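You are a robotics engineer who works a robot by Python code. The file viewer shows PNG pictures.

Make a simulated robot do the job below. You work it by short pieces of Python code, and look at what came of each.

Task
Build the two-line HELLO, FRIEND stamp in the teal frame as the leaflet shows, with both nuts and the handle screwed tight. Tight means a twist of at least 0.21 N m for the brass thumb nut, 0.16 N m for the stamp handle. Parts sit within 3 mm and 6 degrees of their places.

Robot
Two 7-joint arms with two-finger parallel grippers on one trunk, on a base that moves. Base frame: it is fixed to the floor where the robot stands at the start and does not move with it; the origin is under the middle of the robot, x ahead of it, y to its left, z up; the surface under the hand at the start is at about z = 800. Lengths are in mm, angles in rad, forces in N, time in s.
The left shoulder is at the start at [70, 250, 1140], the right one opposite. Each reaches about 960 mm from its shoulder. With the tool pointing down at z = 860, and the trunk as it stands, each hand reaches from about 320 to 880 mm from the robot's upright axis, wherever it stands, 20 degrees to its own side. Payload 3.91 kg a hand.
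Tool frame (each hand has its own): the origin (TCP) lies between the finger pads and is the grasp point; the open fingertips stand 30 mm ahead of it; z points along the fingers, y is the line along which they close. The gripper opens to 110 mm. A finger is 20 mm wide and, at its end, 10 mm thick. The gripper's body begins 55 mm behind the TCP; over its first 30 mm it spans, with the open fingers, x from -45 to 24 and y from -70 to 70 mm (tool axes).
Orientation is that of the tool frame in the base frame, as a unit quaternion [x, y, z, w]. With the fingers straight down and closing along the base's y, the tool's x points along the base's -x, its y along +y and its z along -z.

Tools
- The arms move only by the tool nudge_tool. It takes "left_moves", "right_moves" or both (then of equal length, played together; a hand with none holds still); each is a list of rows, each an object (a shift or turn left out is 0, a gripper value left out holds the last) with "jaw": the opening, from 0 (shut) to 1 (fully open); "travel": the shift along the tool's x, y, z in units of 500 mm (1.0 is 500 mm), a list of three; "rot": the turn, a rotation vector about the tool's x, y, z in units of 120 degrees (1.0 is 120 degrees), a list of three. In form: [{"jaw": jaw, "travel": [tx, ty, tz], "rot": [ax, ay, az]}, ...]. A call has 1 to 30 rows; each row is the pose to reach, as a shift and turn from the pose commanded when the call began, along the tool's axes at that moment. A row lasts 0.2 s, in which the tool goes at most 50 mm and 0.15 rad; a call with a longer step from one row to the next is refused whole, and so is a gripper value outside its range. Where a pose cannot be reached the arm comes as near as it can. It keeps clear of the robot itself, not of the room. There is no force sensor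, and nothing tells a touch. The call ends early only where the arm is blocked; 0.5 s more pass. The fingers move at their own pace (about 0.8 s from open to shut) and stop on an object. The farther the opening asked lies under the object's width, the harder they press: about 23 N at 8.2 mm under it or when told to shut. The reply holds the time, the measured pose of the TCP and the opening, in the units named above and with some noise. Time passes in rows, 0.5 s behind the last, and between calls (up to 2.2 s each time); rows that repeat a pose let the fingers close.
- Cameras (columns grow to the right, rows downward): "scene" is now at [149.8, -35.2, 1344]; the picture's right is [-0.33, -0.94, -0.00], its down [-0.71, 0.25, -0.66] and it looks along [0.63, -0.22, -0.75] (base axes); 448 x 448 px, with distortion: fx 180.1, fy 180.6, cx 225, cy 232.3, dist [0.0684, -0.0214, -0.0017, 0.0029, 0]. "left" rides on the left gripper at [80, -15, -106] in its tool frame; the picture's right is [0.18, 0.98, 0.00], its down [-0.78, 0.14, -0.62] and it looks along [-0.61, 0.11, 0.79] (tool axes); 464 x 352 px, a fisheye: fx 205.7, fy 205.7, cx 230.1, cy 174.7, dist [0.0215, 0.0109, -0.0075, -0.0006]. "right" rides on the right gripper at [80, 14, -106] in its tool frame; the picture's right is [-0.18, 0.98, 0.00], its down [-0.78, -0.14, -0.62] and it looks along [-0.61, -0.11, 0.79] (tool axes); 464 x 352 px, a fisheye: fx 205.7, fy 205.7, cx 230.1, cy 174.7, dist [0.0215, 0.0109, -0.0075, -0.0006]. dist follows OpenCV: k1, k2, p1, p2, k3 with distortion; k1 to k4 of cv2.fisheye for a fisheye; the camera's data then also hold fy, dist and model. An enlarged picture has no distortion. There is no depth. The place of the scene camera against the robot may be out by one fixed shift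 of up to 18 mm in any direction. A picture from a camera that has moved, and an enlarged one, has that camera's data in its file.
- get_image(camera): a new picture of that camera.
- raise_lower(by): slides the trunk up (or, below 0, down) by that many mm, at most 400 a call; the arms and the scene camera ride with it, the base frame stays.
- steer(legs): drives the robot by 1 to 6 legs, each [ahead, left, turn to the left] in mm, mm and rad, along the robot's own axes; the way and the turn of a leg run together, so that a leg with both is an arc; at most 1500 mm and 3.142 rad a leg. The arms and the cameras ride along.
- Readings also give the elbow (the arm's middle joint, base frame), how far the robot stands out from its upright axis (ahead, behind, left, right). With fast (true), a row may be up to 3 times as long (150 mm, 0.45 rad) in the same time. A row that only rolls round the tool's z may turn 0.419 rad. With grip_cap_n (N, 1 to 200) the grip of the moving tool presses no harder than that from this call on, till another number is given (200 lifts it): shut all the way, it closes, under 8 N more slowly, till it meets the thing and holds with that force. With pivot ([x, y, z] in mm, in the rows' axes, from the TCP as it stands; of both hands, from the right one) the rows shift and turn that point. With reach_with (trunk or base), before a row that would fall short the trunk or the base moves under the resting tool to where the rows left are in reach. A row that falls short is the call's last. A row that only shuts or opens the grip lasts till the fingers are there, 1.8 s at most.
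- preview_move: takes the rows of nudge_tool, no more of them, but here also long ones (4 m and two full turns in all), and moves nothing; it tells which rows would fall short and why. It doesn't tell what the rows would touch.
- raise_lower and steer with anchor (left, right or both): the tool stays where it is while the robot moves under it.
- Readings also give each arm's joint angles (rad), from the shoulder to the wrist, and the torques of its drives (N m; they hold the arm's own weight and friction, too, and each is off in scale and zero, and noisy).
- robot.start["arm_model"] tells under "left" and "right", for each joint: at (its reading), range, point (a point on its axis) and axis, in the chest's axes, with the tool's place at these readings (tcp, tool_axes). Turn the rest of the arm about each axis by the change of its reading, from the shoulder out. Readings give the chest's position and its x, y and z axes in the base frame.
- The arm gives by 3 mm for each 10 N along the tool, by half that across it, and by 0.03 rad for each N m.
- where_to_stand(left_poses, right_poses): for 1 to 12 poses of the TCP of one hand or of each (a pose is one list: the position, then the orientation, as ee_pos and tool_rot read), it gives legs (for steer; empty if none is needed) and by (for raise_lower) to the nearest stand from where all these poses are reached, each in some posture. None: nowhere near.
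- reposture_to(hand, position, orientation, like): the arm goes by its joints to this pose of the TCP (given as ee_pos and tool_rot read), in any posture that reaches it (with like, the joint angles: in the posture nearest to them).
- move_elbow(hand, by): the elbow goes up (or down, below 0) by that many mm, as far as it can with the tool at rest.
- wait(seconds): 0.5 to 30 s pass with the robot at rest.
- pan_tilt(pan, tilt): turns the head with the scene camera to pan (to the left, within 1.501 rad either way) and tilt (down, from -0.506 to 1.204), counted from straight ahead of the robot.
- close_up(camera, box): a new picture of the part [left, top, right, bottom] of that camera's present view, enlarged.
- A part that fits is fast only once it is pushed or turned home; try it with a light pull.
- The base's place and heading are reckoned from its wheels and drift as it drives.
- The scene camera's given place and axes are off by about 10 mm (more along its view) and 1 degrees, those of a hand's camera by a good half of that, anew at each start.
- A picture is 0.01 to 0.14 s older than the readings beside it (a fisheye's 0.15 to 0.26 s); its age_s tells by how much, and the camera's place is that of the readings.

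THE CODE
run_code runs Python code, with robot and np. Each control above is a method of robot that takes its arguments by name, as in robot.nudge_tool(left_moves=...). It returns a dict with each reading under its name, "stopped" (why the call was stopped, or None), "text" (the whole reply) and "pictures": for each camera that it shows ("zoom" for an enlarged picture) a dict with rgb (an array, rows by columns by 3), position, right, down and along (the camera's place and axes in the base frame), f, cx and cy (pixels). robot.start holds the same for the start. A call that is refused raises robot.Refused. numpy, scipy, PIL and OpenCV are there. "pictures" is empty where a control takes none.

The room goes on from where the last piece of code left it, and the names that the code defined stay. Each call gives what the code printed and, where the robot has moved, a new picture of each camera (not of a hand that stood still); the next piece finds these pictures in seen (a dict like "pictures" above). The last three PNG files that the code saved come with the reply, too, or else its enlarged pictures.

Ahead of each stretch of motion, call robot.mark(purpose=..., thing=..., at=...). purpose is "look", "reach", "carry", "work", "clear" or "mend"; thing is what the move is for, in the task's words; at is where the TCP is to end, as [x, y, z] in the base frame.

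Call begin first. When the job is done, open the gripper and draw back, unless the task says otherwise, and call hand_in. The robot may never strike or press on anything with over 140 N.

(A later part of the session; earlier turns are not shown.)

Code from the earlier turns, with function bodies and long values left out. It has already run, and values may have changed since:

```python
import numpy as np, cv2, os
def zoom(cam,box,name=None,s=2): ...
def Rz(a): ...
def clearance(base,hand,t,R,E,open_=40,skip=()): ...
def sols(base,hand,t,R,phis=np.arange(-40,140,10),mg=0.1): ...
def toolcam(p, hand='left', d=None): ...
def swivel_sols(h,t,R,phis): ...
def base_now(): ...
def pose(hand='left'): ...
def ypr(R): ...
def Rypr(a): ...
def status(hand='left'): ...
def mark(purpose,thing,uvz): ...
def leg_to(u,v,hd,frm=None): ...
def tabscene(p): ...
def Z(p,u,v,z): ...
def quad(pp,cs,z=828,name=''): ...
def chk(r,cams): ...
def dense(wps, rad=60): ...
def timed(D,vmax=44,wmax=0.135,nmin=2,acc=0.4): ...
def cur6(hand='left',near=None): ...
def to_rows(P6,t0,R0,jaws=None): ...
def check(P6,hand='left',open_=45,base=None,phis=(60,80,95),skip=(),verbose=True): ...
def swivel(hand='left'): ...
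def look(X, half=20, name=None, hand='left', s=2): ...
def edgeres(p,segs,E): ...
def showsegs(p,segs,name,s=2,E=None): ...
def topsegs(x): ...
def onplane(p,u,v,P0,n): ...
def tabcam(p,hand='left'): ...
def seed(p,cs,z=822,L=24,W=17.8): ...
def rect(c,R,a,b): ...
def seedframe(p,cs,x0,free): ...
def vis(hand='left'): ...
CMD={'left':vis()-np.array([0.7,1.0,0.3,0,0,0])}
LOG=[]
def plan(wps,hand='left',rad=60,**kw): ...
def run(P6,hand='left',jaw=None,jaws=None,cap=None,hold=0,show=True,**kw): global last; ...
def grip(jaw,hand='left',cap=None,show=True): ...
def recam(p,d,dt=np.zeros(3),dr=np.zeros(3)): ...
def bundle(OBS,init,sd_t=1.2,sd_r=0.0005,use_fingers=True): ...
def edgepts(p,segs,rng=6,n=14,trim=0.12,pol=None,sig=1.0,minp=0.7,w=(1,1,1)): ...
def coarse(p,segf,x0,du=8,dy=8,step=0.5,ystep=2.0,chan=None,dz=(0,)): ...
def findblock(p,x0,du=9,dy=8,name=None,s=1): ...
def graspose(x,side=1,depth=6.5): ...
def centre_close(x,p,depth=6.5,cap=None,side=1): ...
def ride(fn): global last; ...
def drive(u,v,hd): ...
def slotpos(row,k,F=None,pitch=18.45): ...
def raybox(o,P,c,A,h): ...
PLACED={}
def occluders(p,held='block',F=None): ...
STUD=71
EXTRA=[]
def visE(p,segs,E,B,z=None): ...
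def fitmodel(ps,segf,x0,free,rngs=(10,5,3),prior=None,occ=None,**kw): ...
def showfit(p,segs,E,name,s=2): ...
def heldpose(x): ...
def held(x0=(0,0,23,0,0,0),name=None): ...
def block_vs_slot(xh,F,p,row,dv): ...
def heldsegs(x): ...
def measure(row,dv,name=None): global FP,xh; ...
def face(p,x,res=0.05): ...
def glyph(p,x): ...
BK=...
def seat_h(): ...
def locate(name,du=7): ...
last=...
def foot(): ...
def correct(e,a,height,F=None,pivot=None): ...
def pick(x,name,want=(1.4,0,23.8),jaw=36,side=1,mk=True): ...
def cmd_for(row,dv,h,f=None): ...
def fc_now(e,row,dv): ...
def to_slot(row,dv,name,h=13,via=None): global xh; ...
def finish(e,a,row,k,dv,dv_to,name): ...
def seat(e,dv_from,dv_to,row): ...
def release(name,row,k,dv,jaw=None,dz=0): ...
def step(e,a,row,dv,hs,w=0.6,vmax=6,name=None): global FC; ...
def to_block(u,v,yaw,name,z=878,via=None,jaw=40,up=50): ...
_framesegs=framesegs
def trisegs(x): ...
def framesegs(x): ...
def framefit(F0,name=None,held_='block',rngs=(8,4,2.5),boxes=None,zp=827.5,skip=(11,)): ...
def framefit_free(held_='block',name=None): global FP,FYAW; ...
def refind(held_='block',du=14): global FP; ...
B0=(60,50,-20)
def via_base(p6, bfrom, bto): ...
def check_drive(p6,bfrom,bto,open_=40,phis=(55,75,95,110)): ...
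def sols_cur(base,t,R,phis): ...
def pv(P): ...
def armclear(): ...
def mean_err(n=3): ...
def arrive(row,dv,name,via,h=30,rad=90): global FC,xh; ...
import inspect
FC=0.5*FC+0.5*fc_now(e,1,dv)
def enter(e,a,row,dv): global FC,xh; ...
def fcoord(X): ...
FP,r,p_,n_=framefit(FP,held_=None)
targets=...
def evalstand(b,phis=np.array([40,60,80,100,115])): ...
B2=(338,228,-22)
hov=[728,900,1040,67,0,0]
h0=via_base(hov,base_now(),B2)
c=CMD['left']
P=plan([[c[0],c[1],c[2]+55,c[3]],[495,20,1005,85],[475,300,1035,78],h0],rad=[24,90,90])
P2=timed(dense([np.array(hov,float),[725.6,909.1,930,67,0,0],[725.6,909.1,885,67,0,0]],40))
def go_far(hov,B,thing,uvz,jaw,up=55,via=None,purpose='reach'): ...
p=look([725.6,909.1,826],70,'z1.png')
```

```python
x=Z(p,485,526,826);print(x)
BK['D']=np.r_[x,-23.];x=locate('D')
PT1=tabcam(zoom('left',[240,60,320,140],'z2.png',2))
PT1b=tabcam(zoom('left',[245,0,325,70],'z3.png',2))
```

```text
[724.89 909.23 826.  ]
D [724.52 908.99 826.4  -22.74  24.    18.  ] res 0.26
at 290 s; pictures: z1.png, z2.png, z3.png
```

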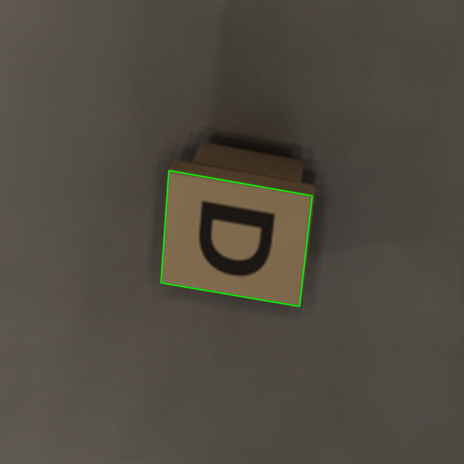

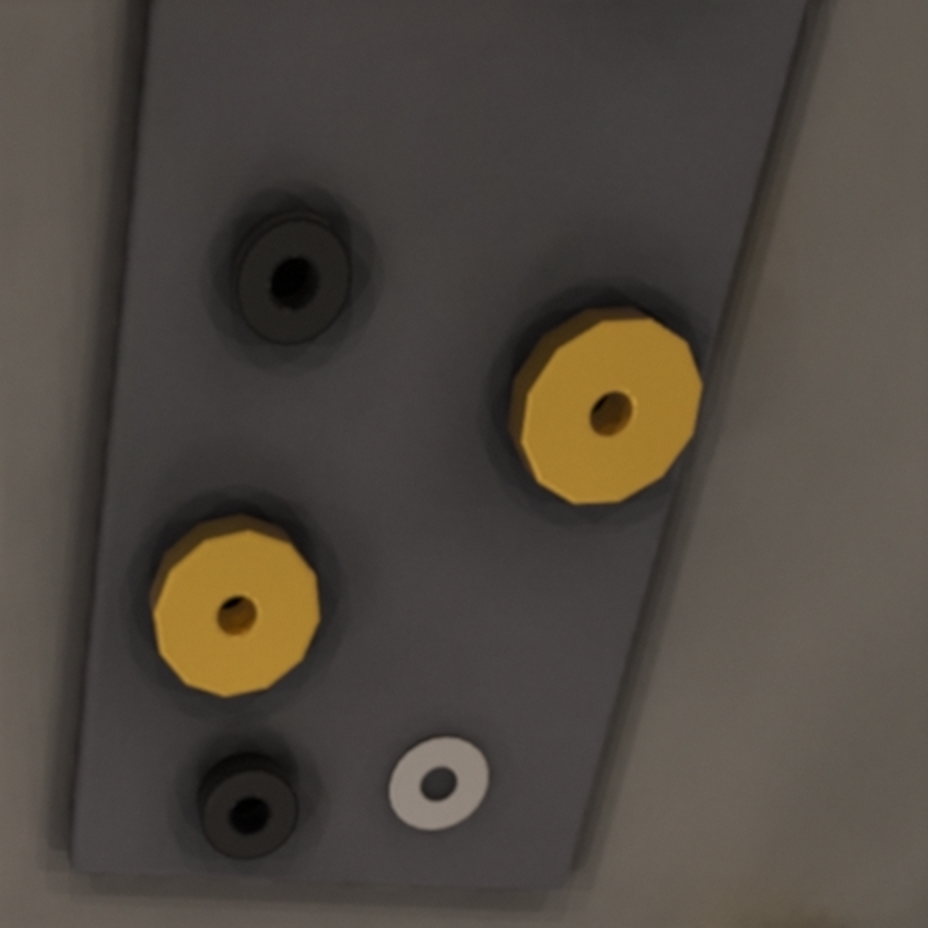

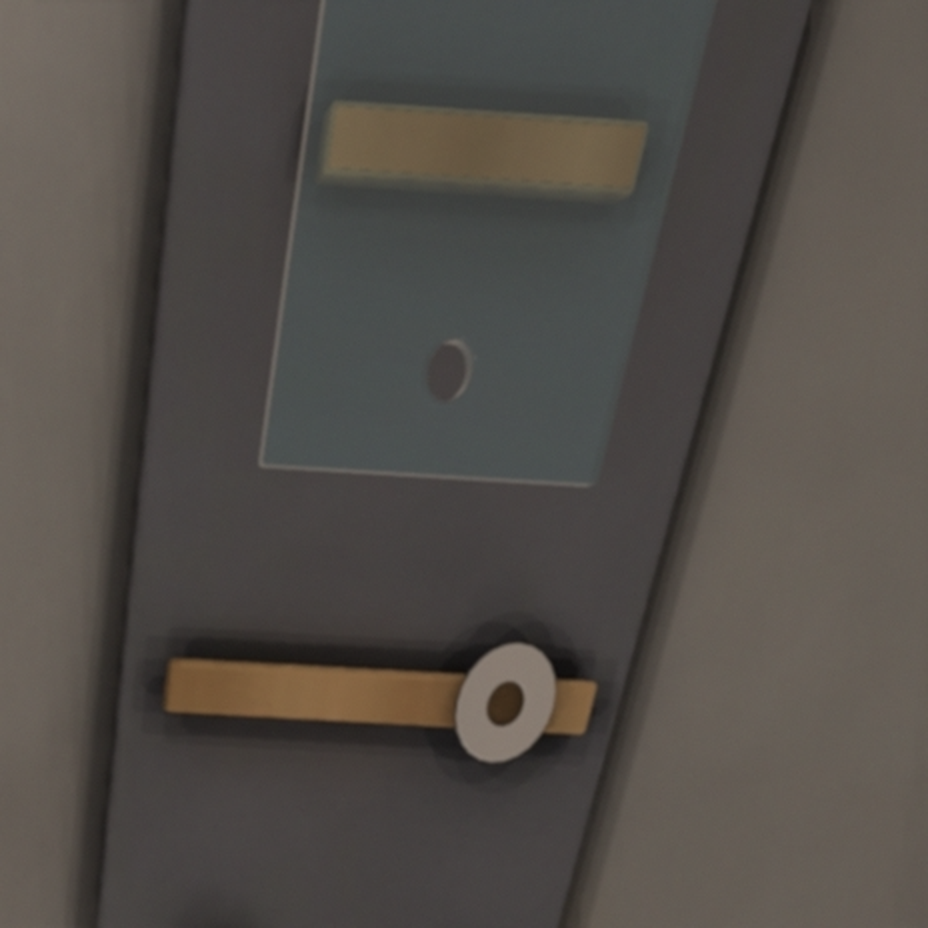

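```python
mark('reach','letter block D',(724.5,909,850))
g=graspose(x,1,6.2);print(g)
P=plan([g+[4,-3,100,0,0,0],g+[0,0,48,0,0,0]],rad=40);P=np.vstack([P,[g+[0,0,k,0,0,0] for k in (38,31,28)]]);check(P,open_=40,phis=(40,60,80))
run(P,hold=2);MEAN=mean_err(1);print(armclear())
PT2=tabcam(zoom('left',[275,20,400,145],'z2.png',2))
x=locate('D')
```

```text
[724.52 908.99 850.2   67.26   0.     0.  ]
  arm clear {40: (59, 'pink'), 60: (54, 'pink'), 80: (50, 'pink')} hand clear (40, 'pink') 
  qmin [ 4.56  1.    0.55  1.38  1.52 -0.95 -2.21] qmax [ 5.04  1.01  1.08  1.65  1.61 -0.82 -2.11]
t=293 at [729.06 911.49 873.38  66.93   0.24  -0.15] open 40.2 | vis-cmd [ 4.54  2.5  -4.82 -0.33  0.24 -0.15] read-cmd [ 4.75  4.86 -5.1 ] 
    q [ 1.27  1.73 -2.58  1.35  2.38 -0.37 -2.56] tau [-0.68  5.79  3.53 -4.17 -0.05  0.26  0.39] chest 1403.2
((np.float64(64.73397911685461), 'pink'), (np.float64(42.44084066083412), 'pink'))
D [728.66 909.91 826.23 -22.8   24.    18.  ] res 0.32
at 293 s; pictures: scene, right, left, z2.png, z1.png
```

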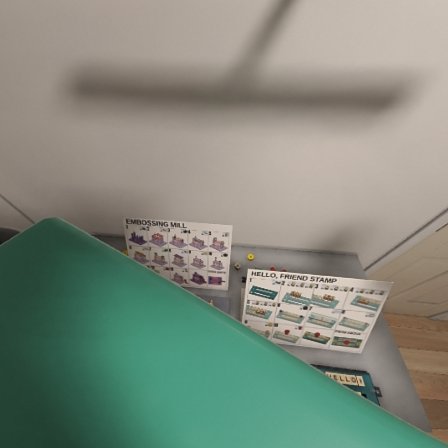

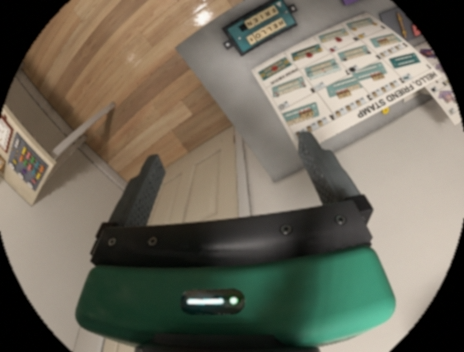

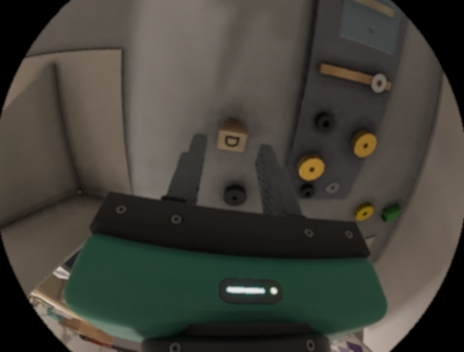

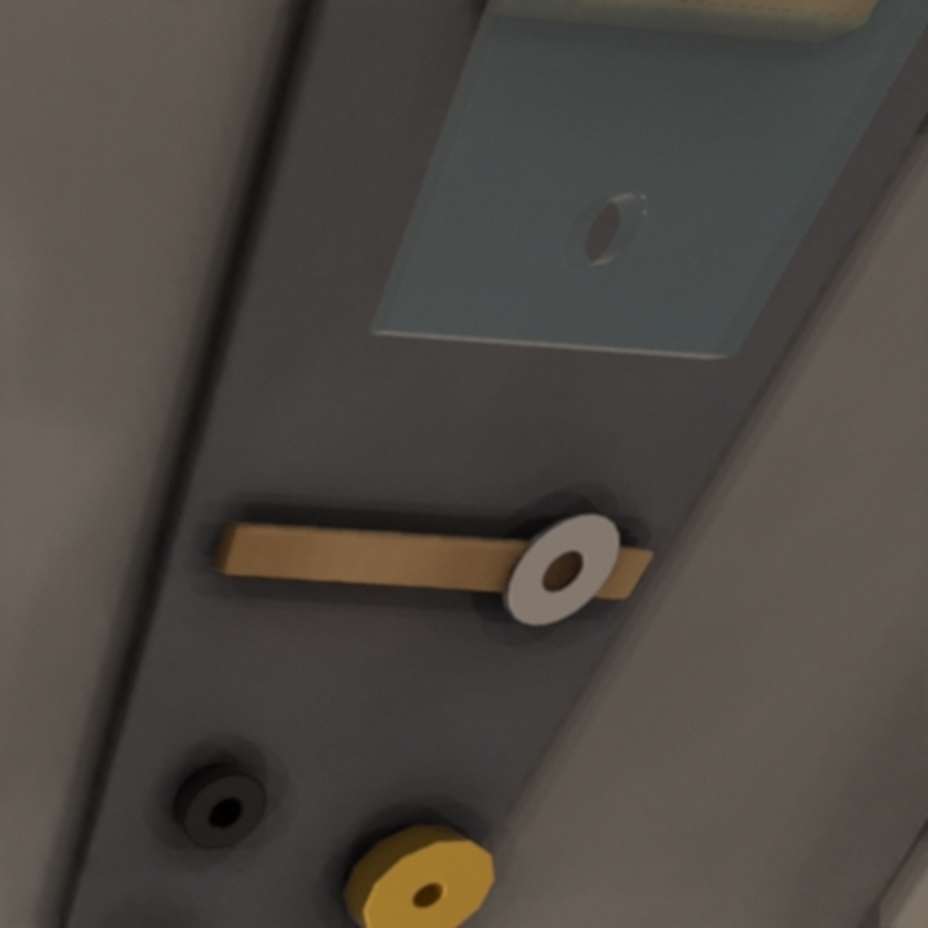

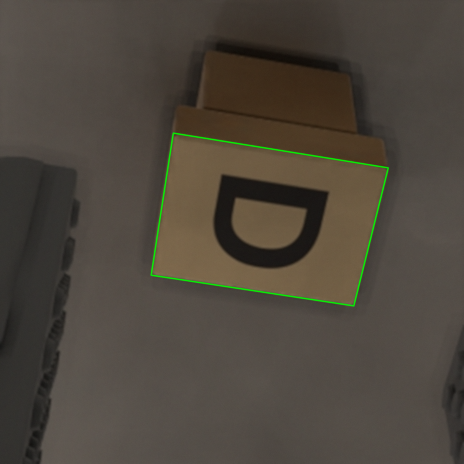

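```python
pick(x,'D',mk=False);print(np.array(last['left_joint angles']))
PT3=tabcam(zoom('left',[290,90,410,210],'z2.png',2))
```

```text
before closing: top-face fit [ 1.19 -0.6  24.43] side fit [ 1.7  -1.19 23.61  0.45 -0.13 -0.25] res 0.25 0.25 dyaw 0.27
   opening 23.2
[ 1.1   1.61 -2.58  1.31  2.85 -0.29 -2.91]
at 295 s; pictures: scene, left, z1.png, z2.png
```

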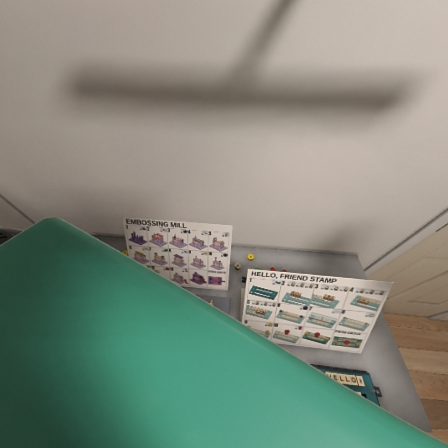

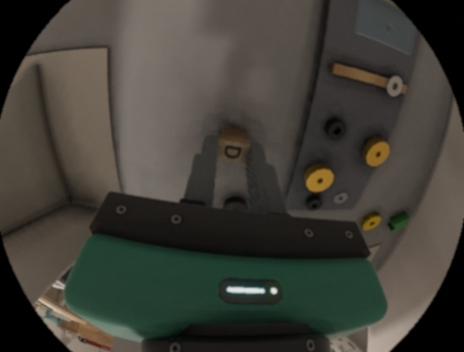

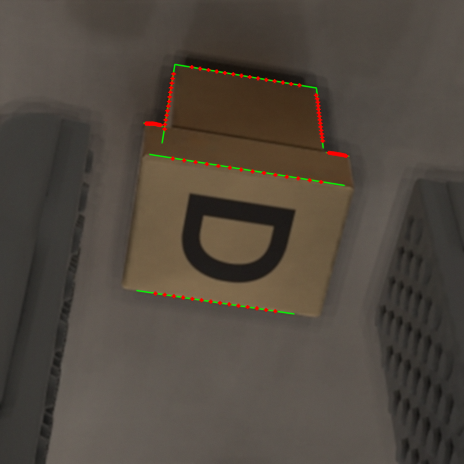

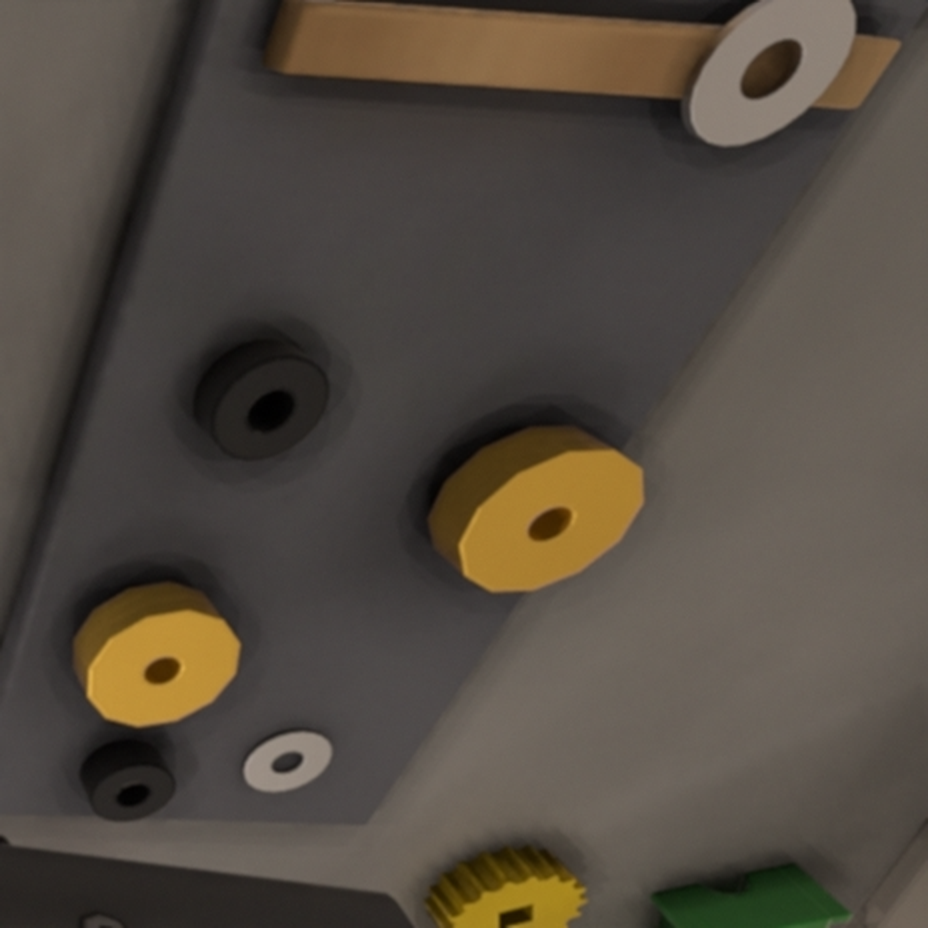

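```python
def go_back(thing,uvz,top=(745,890,1035),yaw=None,up=60,open_=24):
    c=CMD['left'];yaw=c[3] if yaw is None else yaw;mark('carry',thing,uvz)
    P=plan([[c[0],c[1],c[2]+up,c[3],c[4],c[5]],[*top,yaw]],rad=40);check(P,open_=open_,phis=(40,60,80));check_drive(P[-1],base_now(),B0,open_=open_)
    run(P);print(armclear(),swivel());drive(*B0)
go_back('letter block D',(487,-212,858))
xh,r=held(name='z2.png');print(xh,r)
```

```text
arm clear {40: (57, 'pink'), 60: (52, 'pink'), 80: (48, 'pink')} hand clear (40, 'pink') 
  qmin [ 4.51  0.97  0.52  1.37  1.51 -0.96 -2.21] qmax [ 5.07  1.01  1.13  1.68  1.63 -0.81 -2.1 ]
  drive clear (60, 'pink')
t=297 at [ 751.29  895.22 1030.91   67.13    0.21   -0.41] open 23.2 | vis-cmd [ 6.29  5.22 -4.09 -0.27  0.21 -0.41] read-cmd [ 5.97  6.68 -3.7 ] 
    q [ 0.7   2.04 -1.78  1.66  2.11 -0.59 -2.3 ] tau [-1.93 16.86  5.14 -3.01 -0.15  0.2   0.42] chest 1399.8
((np.float64(161.62521004578596), 'pink'), (np.float64(71.08880409331336), 'pink')) 31.0
base [  52.37   50.92  -20.1  1400.7 ] hand [ 417.82  724.39 1036.04   69.97    0.03   -0.01] None
[ 1.97 -0.25 23.34  0.37 -1.39 -0.41] 0.18508780103980577
at 299 s; pictures: scene, right, left, z2.png
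```

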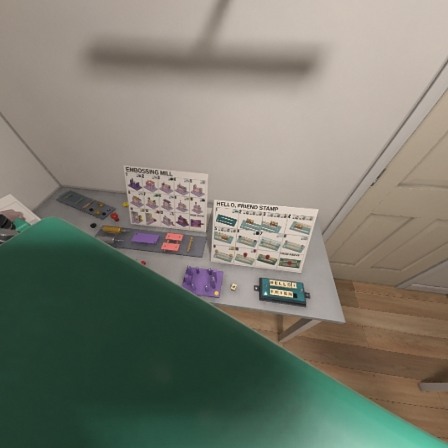

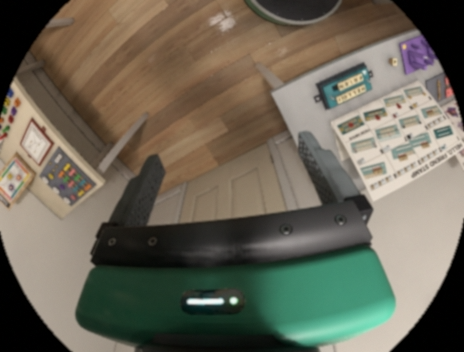

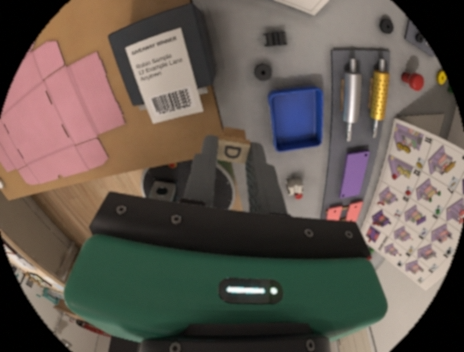

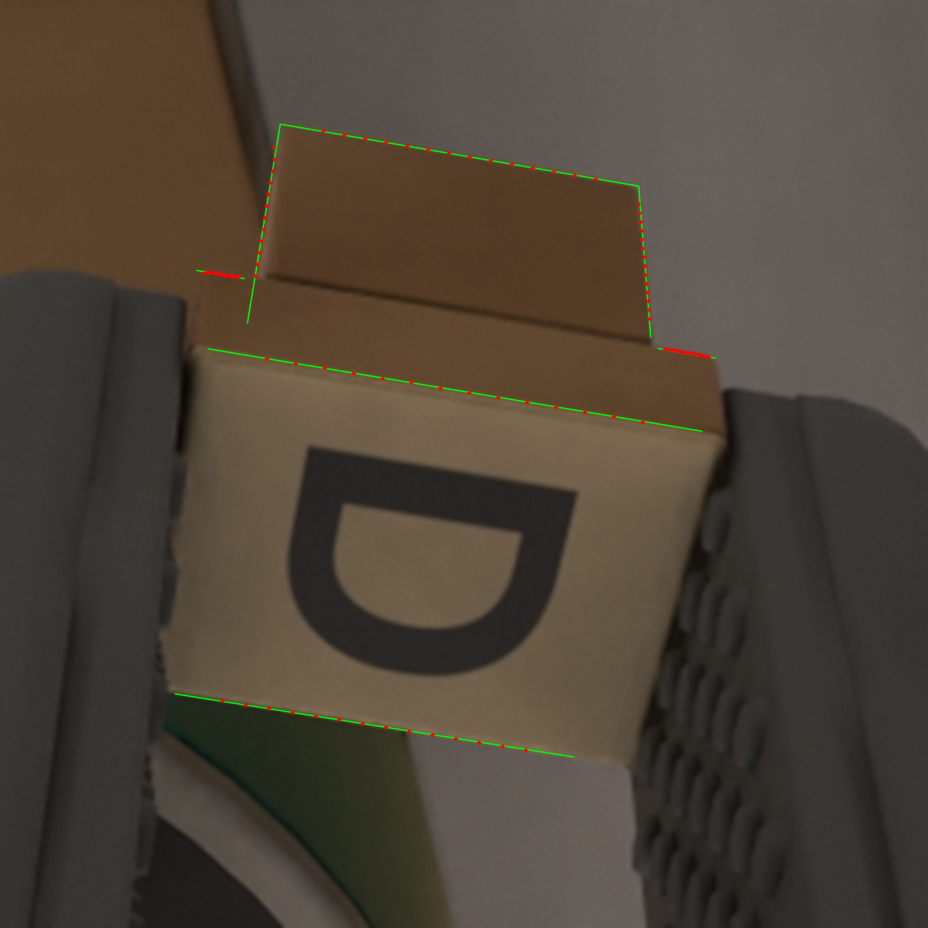

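```python
PH1=tabcam(zoom('left',[392,60,432,100],'z1.png',2))
dv=-47.0
e,a=arrive(1,dv,'D',via=[[475,300,1035,78],[495,20,1005,86]],h=30)
```

```text
arm clear {60: (203, 'hello'), 80: (203, 'hello'), 95: (195, 'hello')} hand clear (76, 'purple') 
  qmin [-1.12 -0.03 -2.02  1.31  1.05 -1.26 -2.05] qmax [ 5.01  1.43  1.09  2.37  1.4  -1.08  0.33]
t=306 at [ 488.3  -209.49  905.14   90.83    0.34   -0.62] open 23.2 | vis-cmd [ 1.75  5.49  1.67 -0.32  0.34 -0.62] read-cmd [0.26 6.48 2.63] 
    q [ 0.75  0.05 -1.3   1.38  0.71 -1.57 -0.  ] tau [21.79 -6.78  7.48  6.32 -0.18  0.17  0.39] chest 1401.5
   held [ 1.99 -0.28 23.39  0.37 -1.25 -0.13] res 0.19
   coarse frame [ 507.36 -163.2   827.5     1.12]
   frame [ 507.2  -163.42  827.37    1.07] res 0.23 [166, 51, 27]
   frame [ 507.2  -163.41  827.37    1.07] res 0.24 [166, 51, 27] -> e [ 0.55  3.15 30.09] ang [-0.1  -0.03 -1.87]
   FC now [ 504.91 -168.63  825.7 ] was [ 504.79 -165.8   826.47]
at 306 s; pictures: scene, left, z1.png, z2.png, z3.png
```

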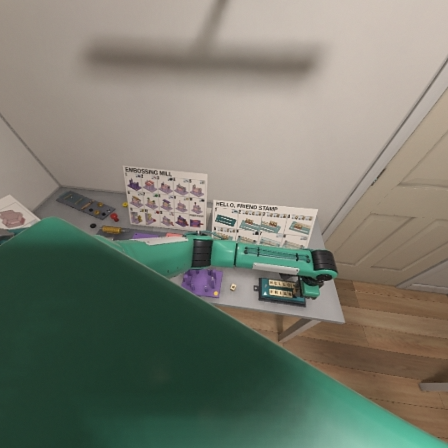

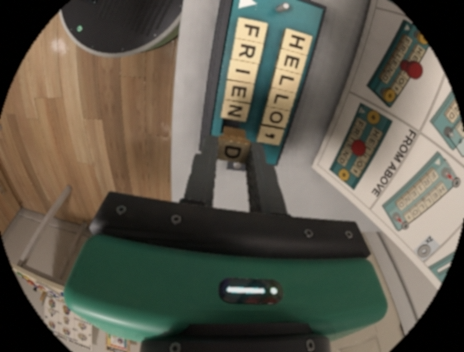

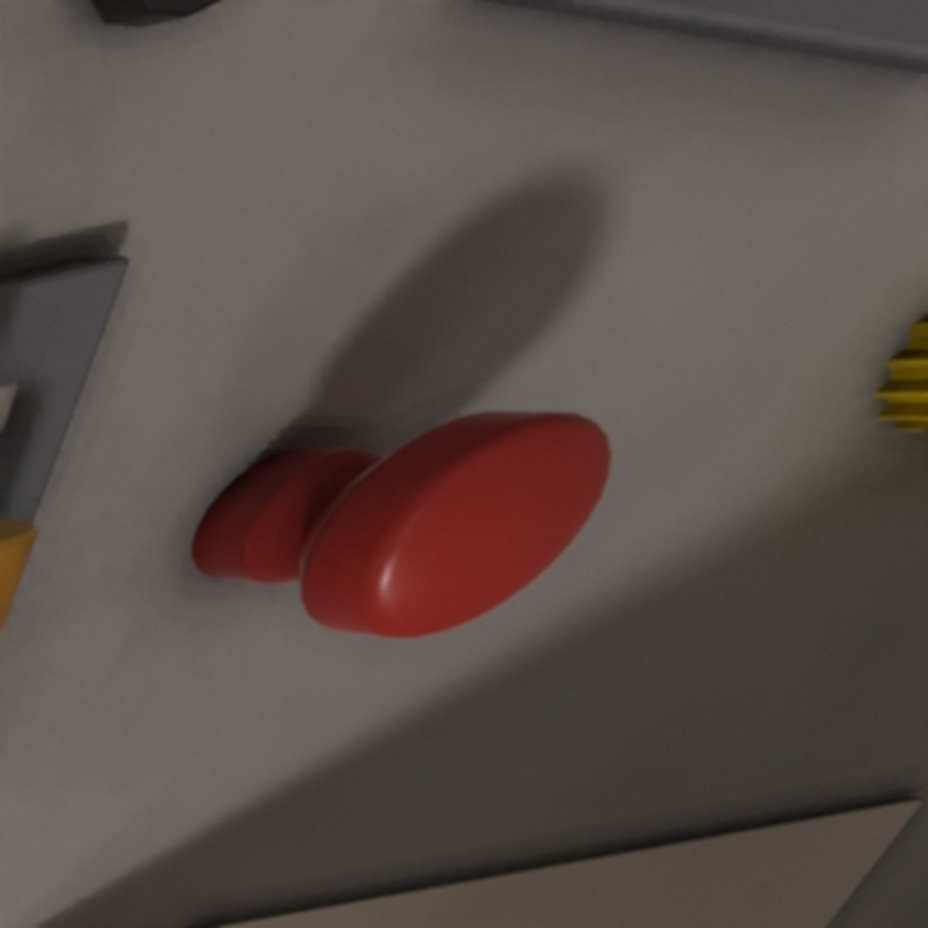

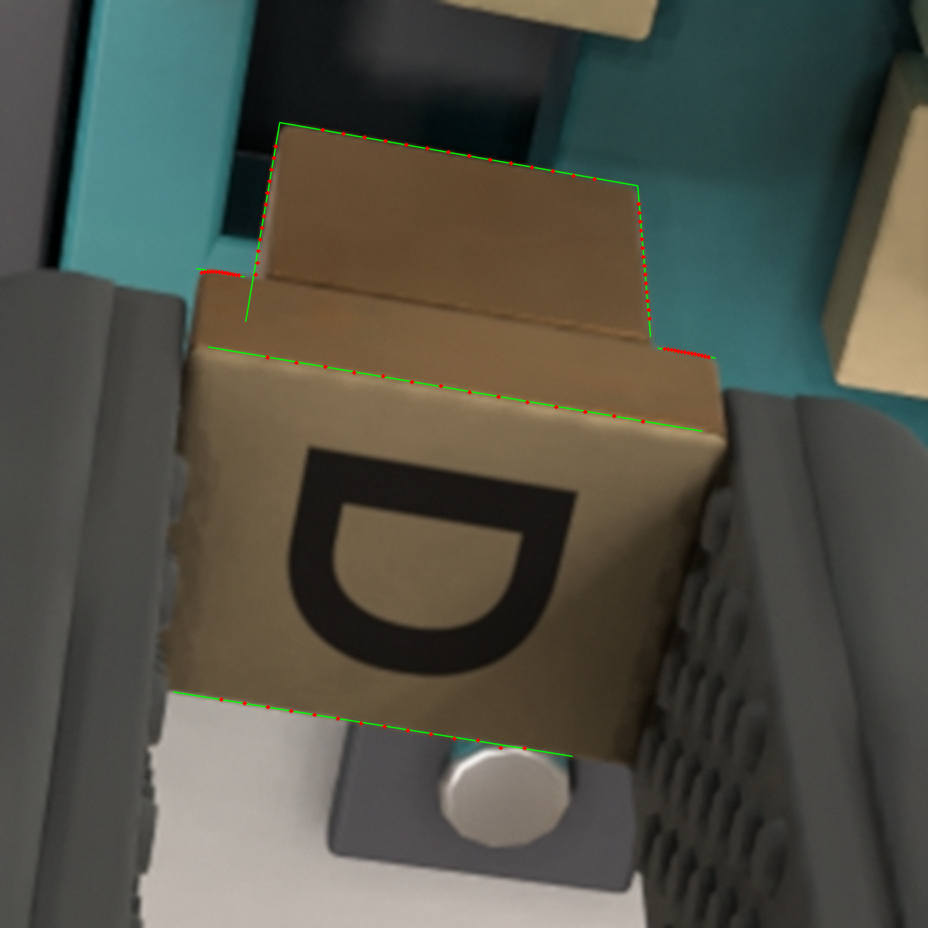

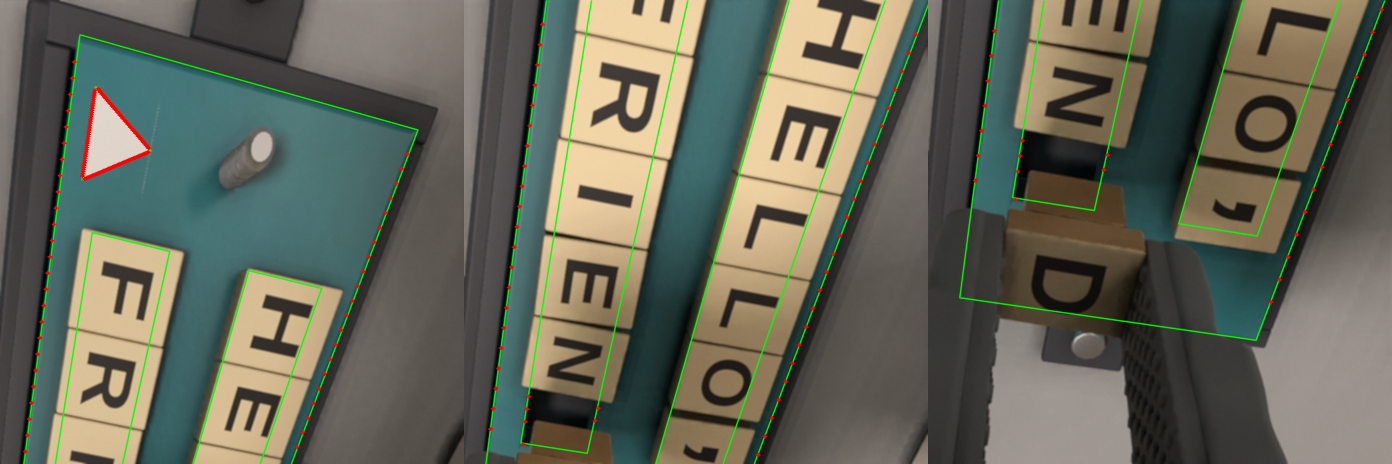

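```python
e,a=step(e,a,1,dv,[20,10.5],w=0.4,vmax=10)
```

```text
frame [ 507.67 -163.65  820.96    1.02] res 0.46 [168, 48, 23] -> e [ 0.26 -0.35 19.58] ang [ 0.01  0.09 -0.41]
   FC now [ 504.12 -167.92  817.58]
at 307 s; pictures: scene, left, 1069_zoom.png, 1070_zoom.png, 1071_zoom.png
```

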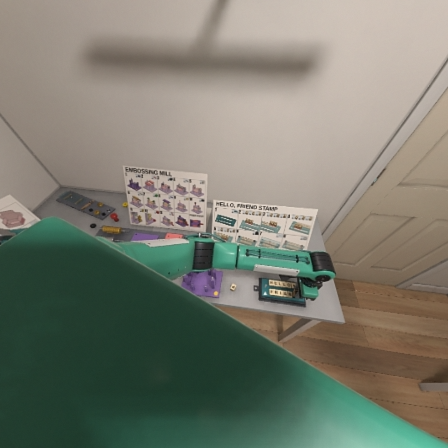

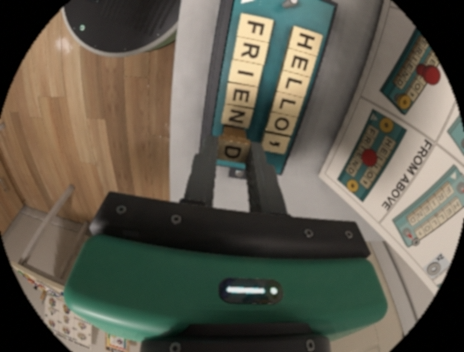

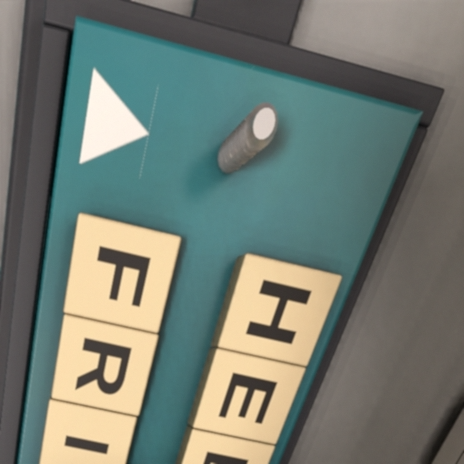

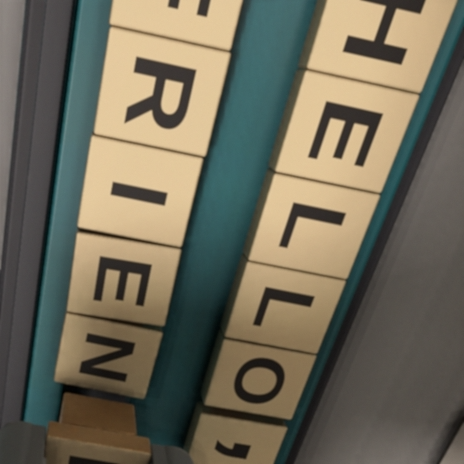

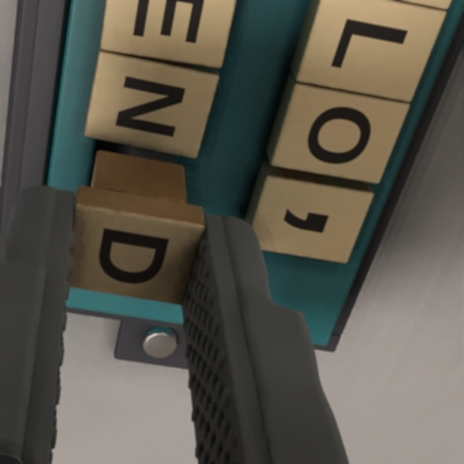

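```python
refind();e,a=measure(1,dv,'z3.png');print(fc_now(e,1,dv),FC,vis()-CMD['left'])
```

```text
coarse frame [ 507.67 -165.15  827.5     1.07]
   frame [ 507.86 -165.47  828.07    1.11] res 0.24 [169, 41, 18] -> e [ 0.04  1.51 12.48] ang [-0.09  0.09 -0.41]
[ 504.31 -169.74  824.69] [ 504.35 -168.25  826.67] [ 3.14  4.63  3.4  -0.35  0.44 -0.47]
at 307 s; pictures: z3.png
```

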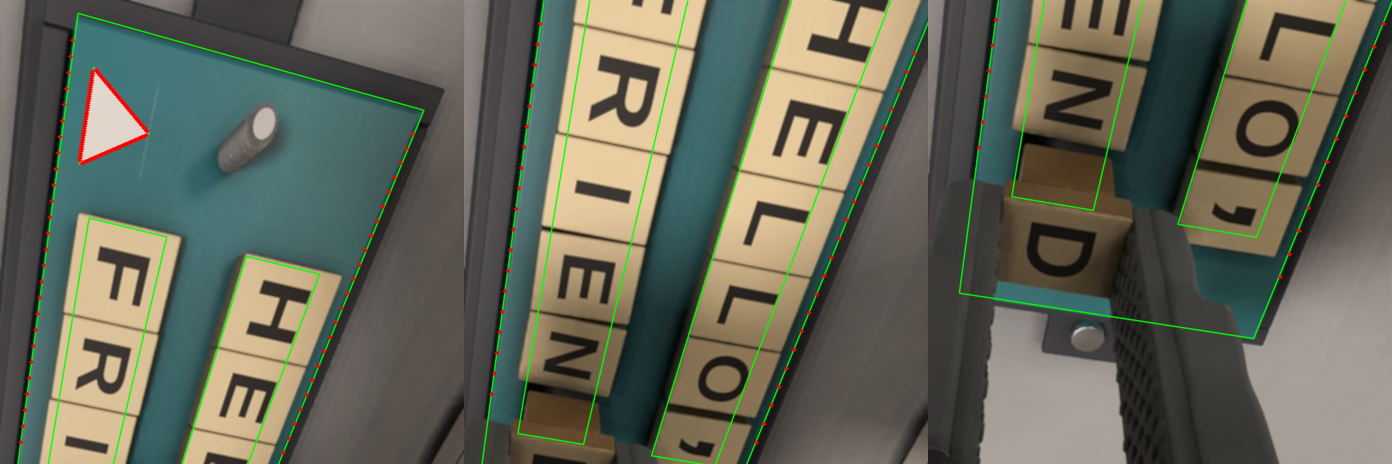

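```python
def rel_N(name='z1.png'):
    X=FP[:3]+Rz(np.radians(FP[3]))@np.array([-19.5,-27.2,7.2])
    p=look(X+[0,-4,0],26)
    x=np.r_[X,FP[3]-1,24,18]
    x,r,E=fitmodel(p,topsegs,x,(0,1,3),rngs=(9,5),pol=[1]*4,w=(1,1,0.3))
    x,r,E=fitmodel(p,topsegs,x,(0,1,2,3),rngs=(4,3),pol=[1]*4,w=(1,1,0.3))
    c,R=heldpose(xh);f=p['ttool']+p['Rtool']@foot()
    showfit(p,topsegs(x),E[0],name)
    d=Rz(-np.radians(FP[3]))@(f-x[:3]);print('N',x[:4],'res %.2f'%r,'foot-N',d,'gap',-d[1]-18);return d
rel_N()
```

```text
N [ 489.15 -193.33  835.75   -0.38] res 0.25 foot-N [ -0.25 -18.     4.8 ] gap -0.0010139092474048539
at 307 s; pictures: z1.png
```

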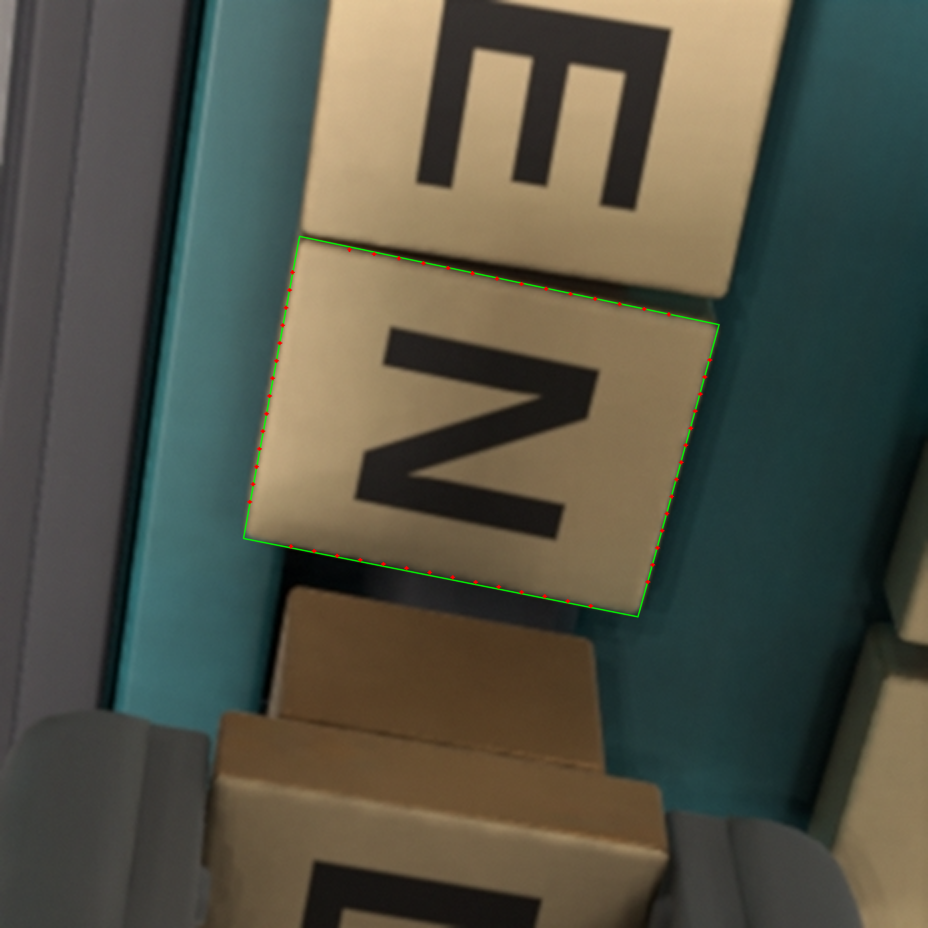

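```python
c=CMD['left'].copy();c[3:]-=a*0.7
run(plan([c+[0,-1.8,-2.5,0,0,0],c+[0,-1.8,-9.5,0,0,0]],vmax=5,rad=1),hold=2,show=False)
refind();e,a=measure(1,dv);d=rel_N()
```

```text
coarse frame [ 506.86 -164.97  827.5     1.07]
   frame [ 507.13 -165.04  827.82    1.19] res 0.17 [172, 40, 31] -> e [ 0.34 -0.78  1.01] ang [-0.06  0.01 -0.35]
N [ 488.43 -192.86  835.05   -0.22] res 0.23 foot-N [  0.09 -20.35  -6.22] gap 2.347101640226178
at 309 s; pictures: scene, left, z1.png
```

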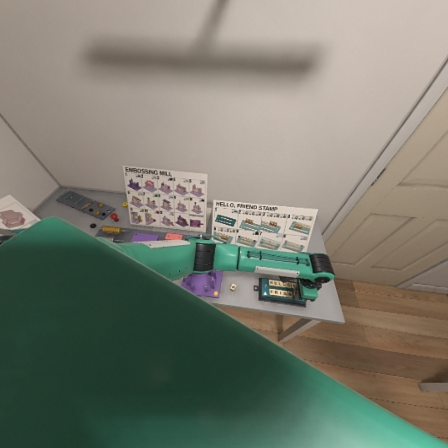

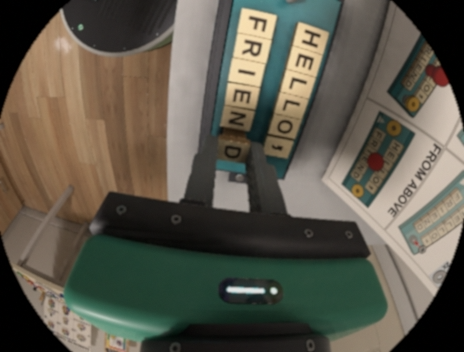

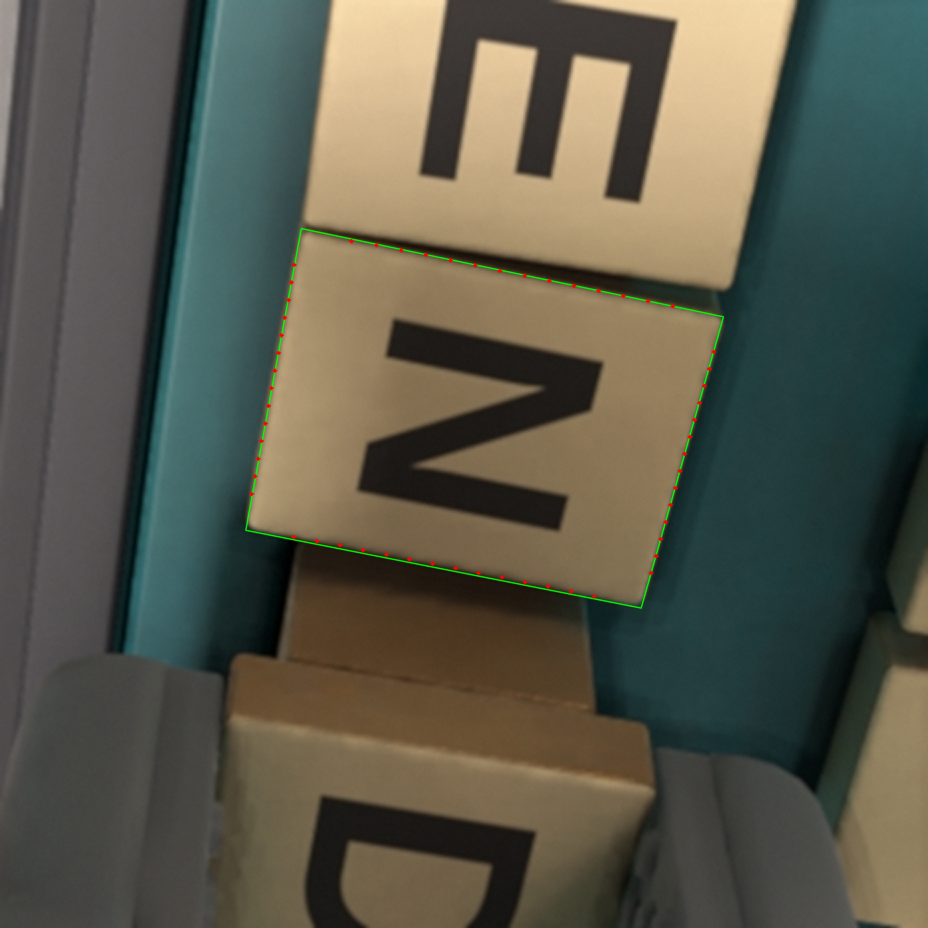

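```python
c=CMD['left'].copy()
run([c+[-0.2,1.5,0.3,0,0,0],c+[-0.4,2.8,0.3,0,0,0],c+[-0.45,2.9,-1.2,0,0,0],c+[-0.5,2.9,-3.0,0,0,0]],hold=2,show=False)
refind();dv=-45.3;e,a=measure(1,dv);d=rel_N();print(fc_now(e,1,dv))
```

```text
coarse frame [ 506.63 -165.04  827.5     1.07]
   frame [ 506.49 -165.03  828.16    1.08] res 0.17 [171, 41, 30] -> e [ 0.02  0.49 -2.73] ang [-0.03  0.02  0.18]
N [ 487.79 -191.86  835.38    0.95] res 0.12 foot-N [ -0.3  -18.33  -9.95] gap 0.334742505963181
[ 503.62 -169.29  827.4 ]
at 310 s; pictures: scene, left, z1.png
```

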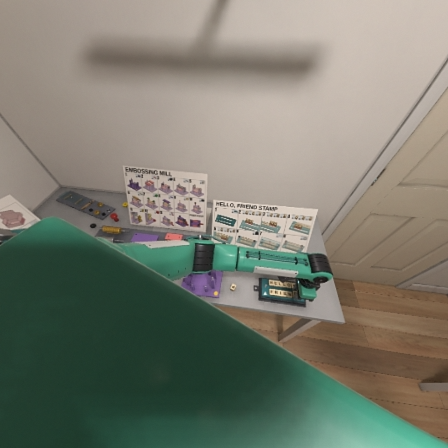

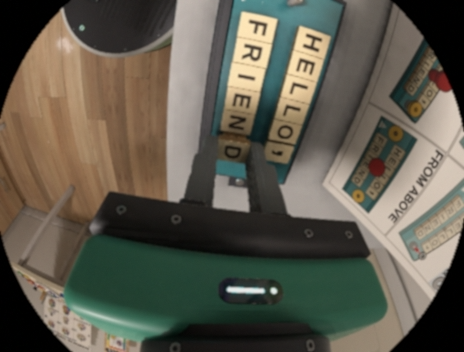

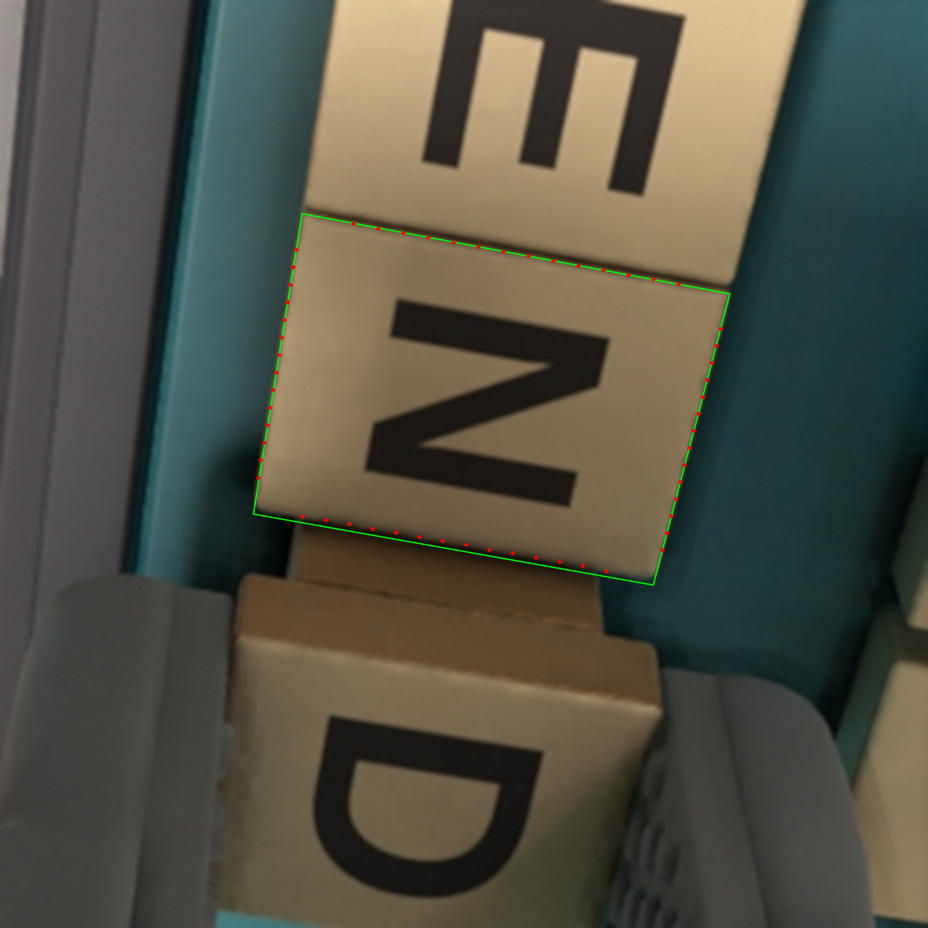

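```python
e,a=seat(e,dv,-45.3,1);zoom('left',[195,85,275,165],'z2.png',1);print(seat_h())
assert e[2]<seat_h()+2.0
release('D',1,5,-45.3+e[1],jaw=29.5)
FC=fc_now(e,1,-45.3);print(FC,FP,STUD if 'STUD' in globals() else '',EXTRA);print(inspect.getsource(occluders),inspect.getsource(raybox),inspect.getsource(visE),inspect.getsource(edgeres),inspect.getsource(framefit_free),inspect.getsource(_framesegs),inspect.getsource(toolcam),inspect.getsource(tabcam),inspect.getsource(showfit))
```

```text
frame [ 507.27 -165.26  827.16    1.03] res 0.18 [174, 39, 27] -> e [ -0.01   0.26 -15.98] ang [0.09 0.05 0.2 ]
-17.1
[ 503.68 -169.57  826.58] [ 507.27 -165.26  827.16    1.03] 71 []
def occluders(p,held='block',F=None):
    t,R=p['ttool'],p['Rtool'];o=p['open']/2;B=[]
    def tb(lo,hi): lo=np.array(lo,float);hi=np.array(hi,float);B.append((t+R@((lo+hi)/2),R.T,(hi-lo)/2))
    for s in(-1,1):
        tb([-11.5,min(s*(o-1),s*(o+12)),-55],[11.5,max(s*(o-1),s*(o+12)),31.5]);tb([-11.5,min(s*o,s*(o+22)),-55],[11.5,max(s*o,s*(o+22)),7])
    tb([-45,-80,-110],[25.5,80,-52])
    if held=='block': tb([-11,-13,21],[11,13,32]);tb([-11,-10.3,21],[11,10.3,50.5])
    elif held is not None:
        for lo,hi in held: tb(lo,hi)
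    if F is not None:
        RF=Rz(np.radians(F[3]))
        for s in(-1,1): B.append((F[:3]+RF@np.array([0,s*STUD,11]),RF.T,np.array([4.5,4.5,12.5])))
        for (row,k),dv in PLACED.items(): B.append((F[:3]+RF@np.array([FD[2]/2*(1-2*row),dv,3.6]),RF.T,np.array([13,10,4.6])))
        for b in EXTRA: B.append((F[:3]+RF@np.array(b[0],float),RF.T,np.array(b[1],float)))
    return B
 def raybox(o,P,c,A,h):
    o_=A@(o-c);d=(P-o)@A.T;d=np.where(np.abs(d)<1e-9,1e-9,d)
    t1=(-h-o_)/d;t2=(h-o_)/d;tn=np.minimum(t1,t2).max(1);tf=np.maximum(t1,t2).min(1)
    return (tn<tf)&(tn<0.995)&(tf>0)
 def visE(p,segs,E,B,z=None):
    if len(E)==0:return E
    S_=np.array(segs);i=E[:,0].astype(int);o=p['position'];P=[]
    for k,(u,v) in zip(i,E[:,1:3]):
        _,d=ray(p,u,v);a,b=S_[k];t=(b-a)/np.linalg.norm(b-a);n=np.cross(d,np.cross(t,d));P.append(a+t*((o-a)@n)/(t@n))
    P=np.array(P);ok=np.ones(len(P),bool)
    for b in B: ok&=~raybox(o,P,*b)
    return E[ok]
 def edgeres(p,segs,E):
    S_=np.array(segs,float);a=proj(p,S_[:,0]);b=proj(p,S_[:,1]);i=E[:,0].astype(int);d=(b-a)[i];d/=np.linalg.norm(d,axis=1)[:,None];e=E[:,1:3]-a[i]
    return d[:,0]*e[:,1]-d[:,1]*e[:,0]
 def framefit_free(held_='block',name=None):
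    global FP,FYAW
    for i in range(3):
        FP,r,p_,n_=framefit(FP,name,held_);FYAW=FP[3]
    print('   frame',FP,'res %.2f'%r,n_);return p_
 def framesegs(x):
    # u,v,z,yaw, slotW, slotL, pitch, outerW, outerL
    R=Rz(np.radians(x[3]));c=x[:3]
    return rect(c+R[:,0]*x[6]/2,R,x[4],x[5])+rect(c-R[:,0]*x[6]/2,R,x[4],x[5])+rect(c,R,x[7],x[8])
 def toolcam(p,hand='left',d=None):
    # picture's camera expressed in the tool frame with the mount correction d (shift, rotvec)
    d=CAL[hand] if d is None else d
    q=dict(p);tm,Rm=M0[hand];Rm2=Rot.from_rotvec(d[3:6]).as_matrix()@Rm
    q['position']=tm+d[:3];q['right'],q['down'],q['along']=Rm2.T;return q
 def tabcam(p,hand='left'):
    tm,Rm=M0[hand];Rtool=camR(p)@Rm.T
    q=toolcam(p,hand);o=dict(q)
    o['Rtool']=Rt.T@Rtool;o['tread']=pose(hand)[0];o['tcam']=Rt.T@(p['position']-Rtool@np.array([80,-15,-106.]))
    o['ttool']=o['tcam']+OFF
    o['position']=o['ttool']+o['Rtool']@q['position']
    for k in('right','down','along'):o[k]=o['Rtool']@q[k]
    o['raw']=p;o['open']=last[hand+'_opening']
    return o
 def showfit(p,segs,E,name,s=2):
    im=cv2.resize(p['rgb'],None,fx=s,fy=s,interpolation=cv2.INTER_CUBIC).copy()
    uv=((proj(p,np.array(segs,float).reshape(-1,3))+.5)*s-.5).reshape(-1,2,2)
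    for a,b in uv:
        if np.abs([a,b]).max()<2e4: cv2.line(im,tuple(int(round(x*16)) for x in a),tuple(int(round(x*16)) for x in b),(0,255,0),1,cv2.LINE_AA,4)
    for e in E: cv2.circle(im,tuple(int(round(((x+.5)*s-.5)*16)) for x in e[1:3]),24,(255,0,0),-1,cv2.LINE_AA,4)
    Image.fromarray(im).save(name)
at 312 s; pictures: scene, left, z2.png
```

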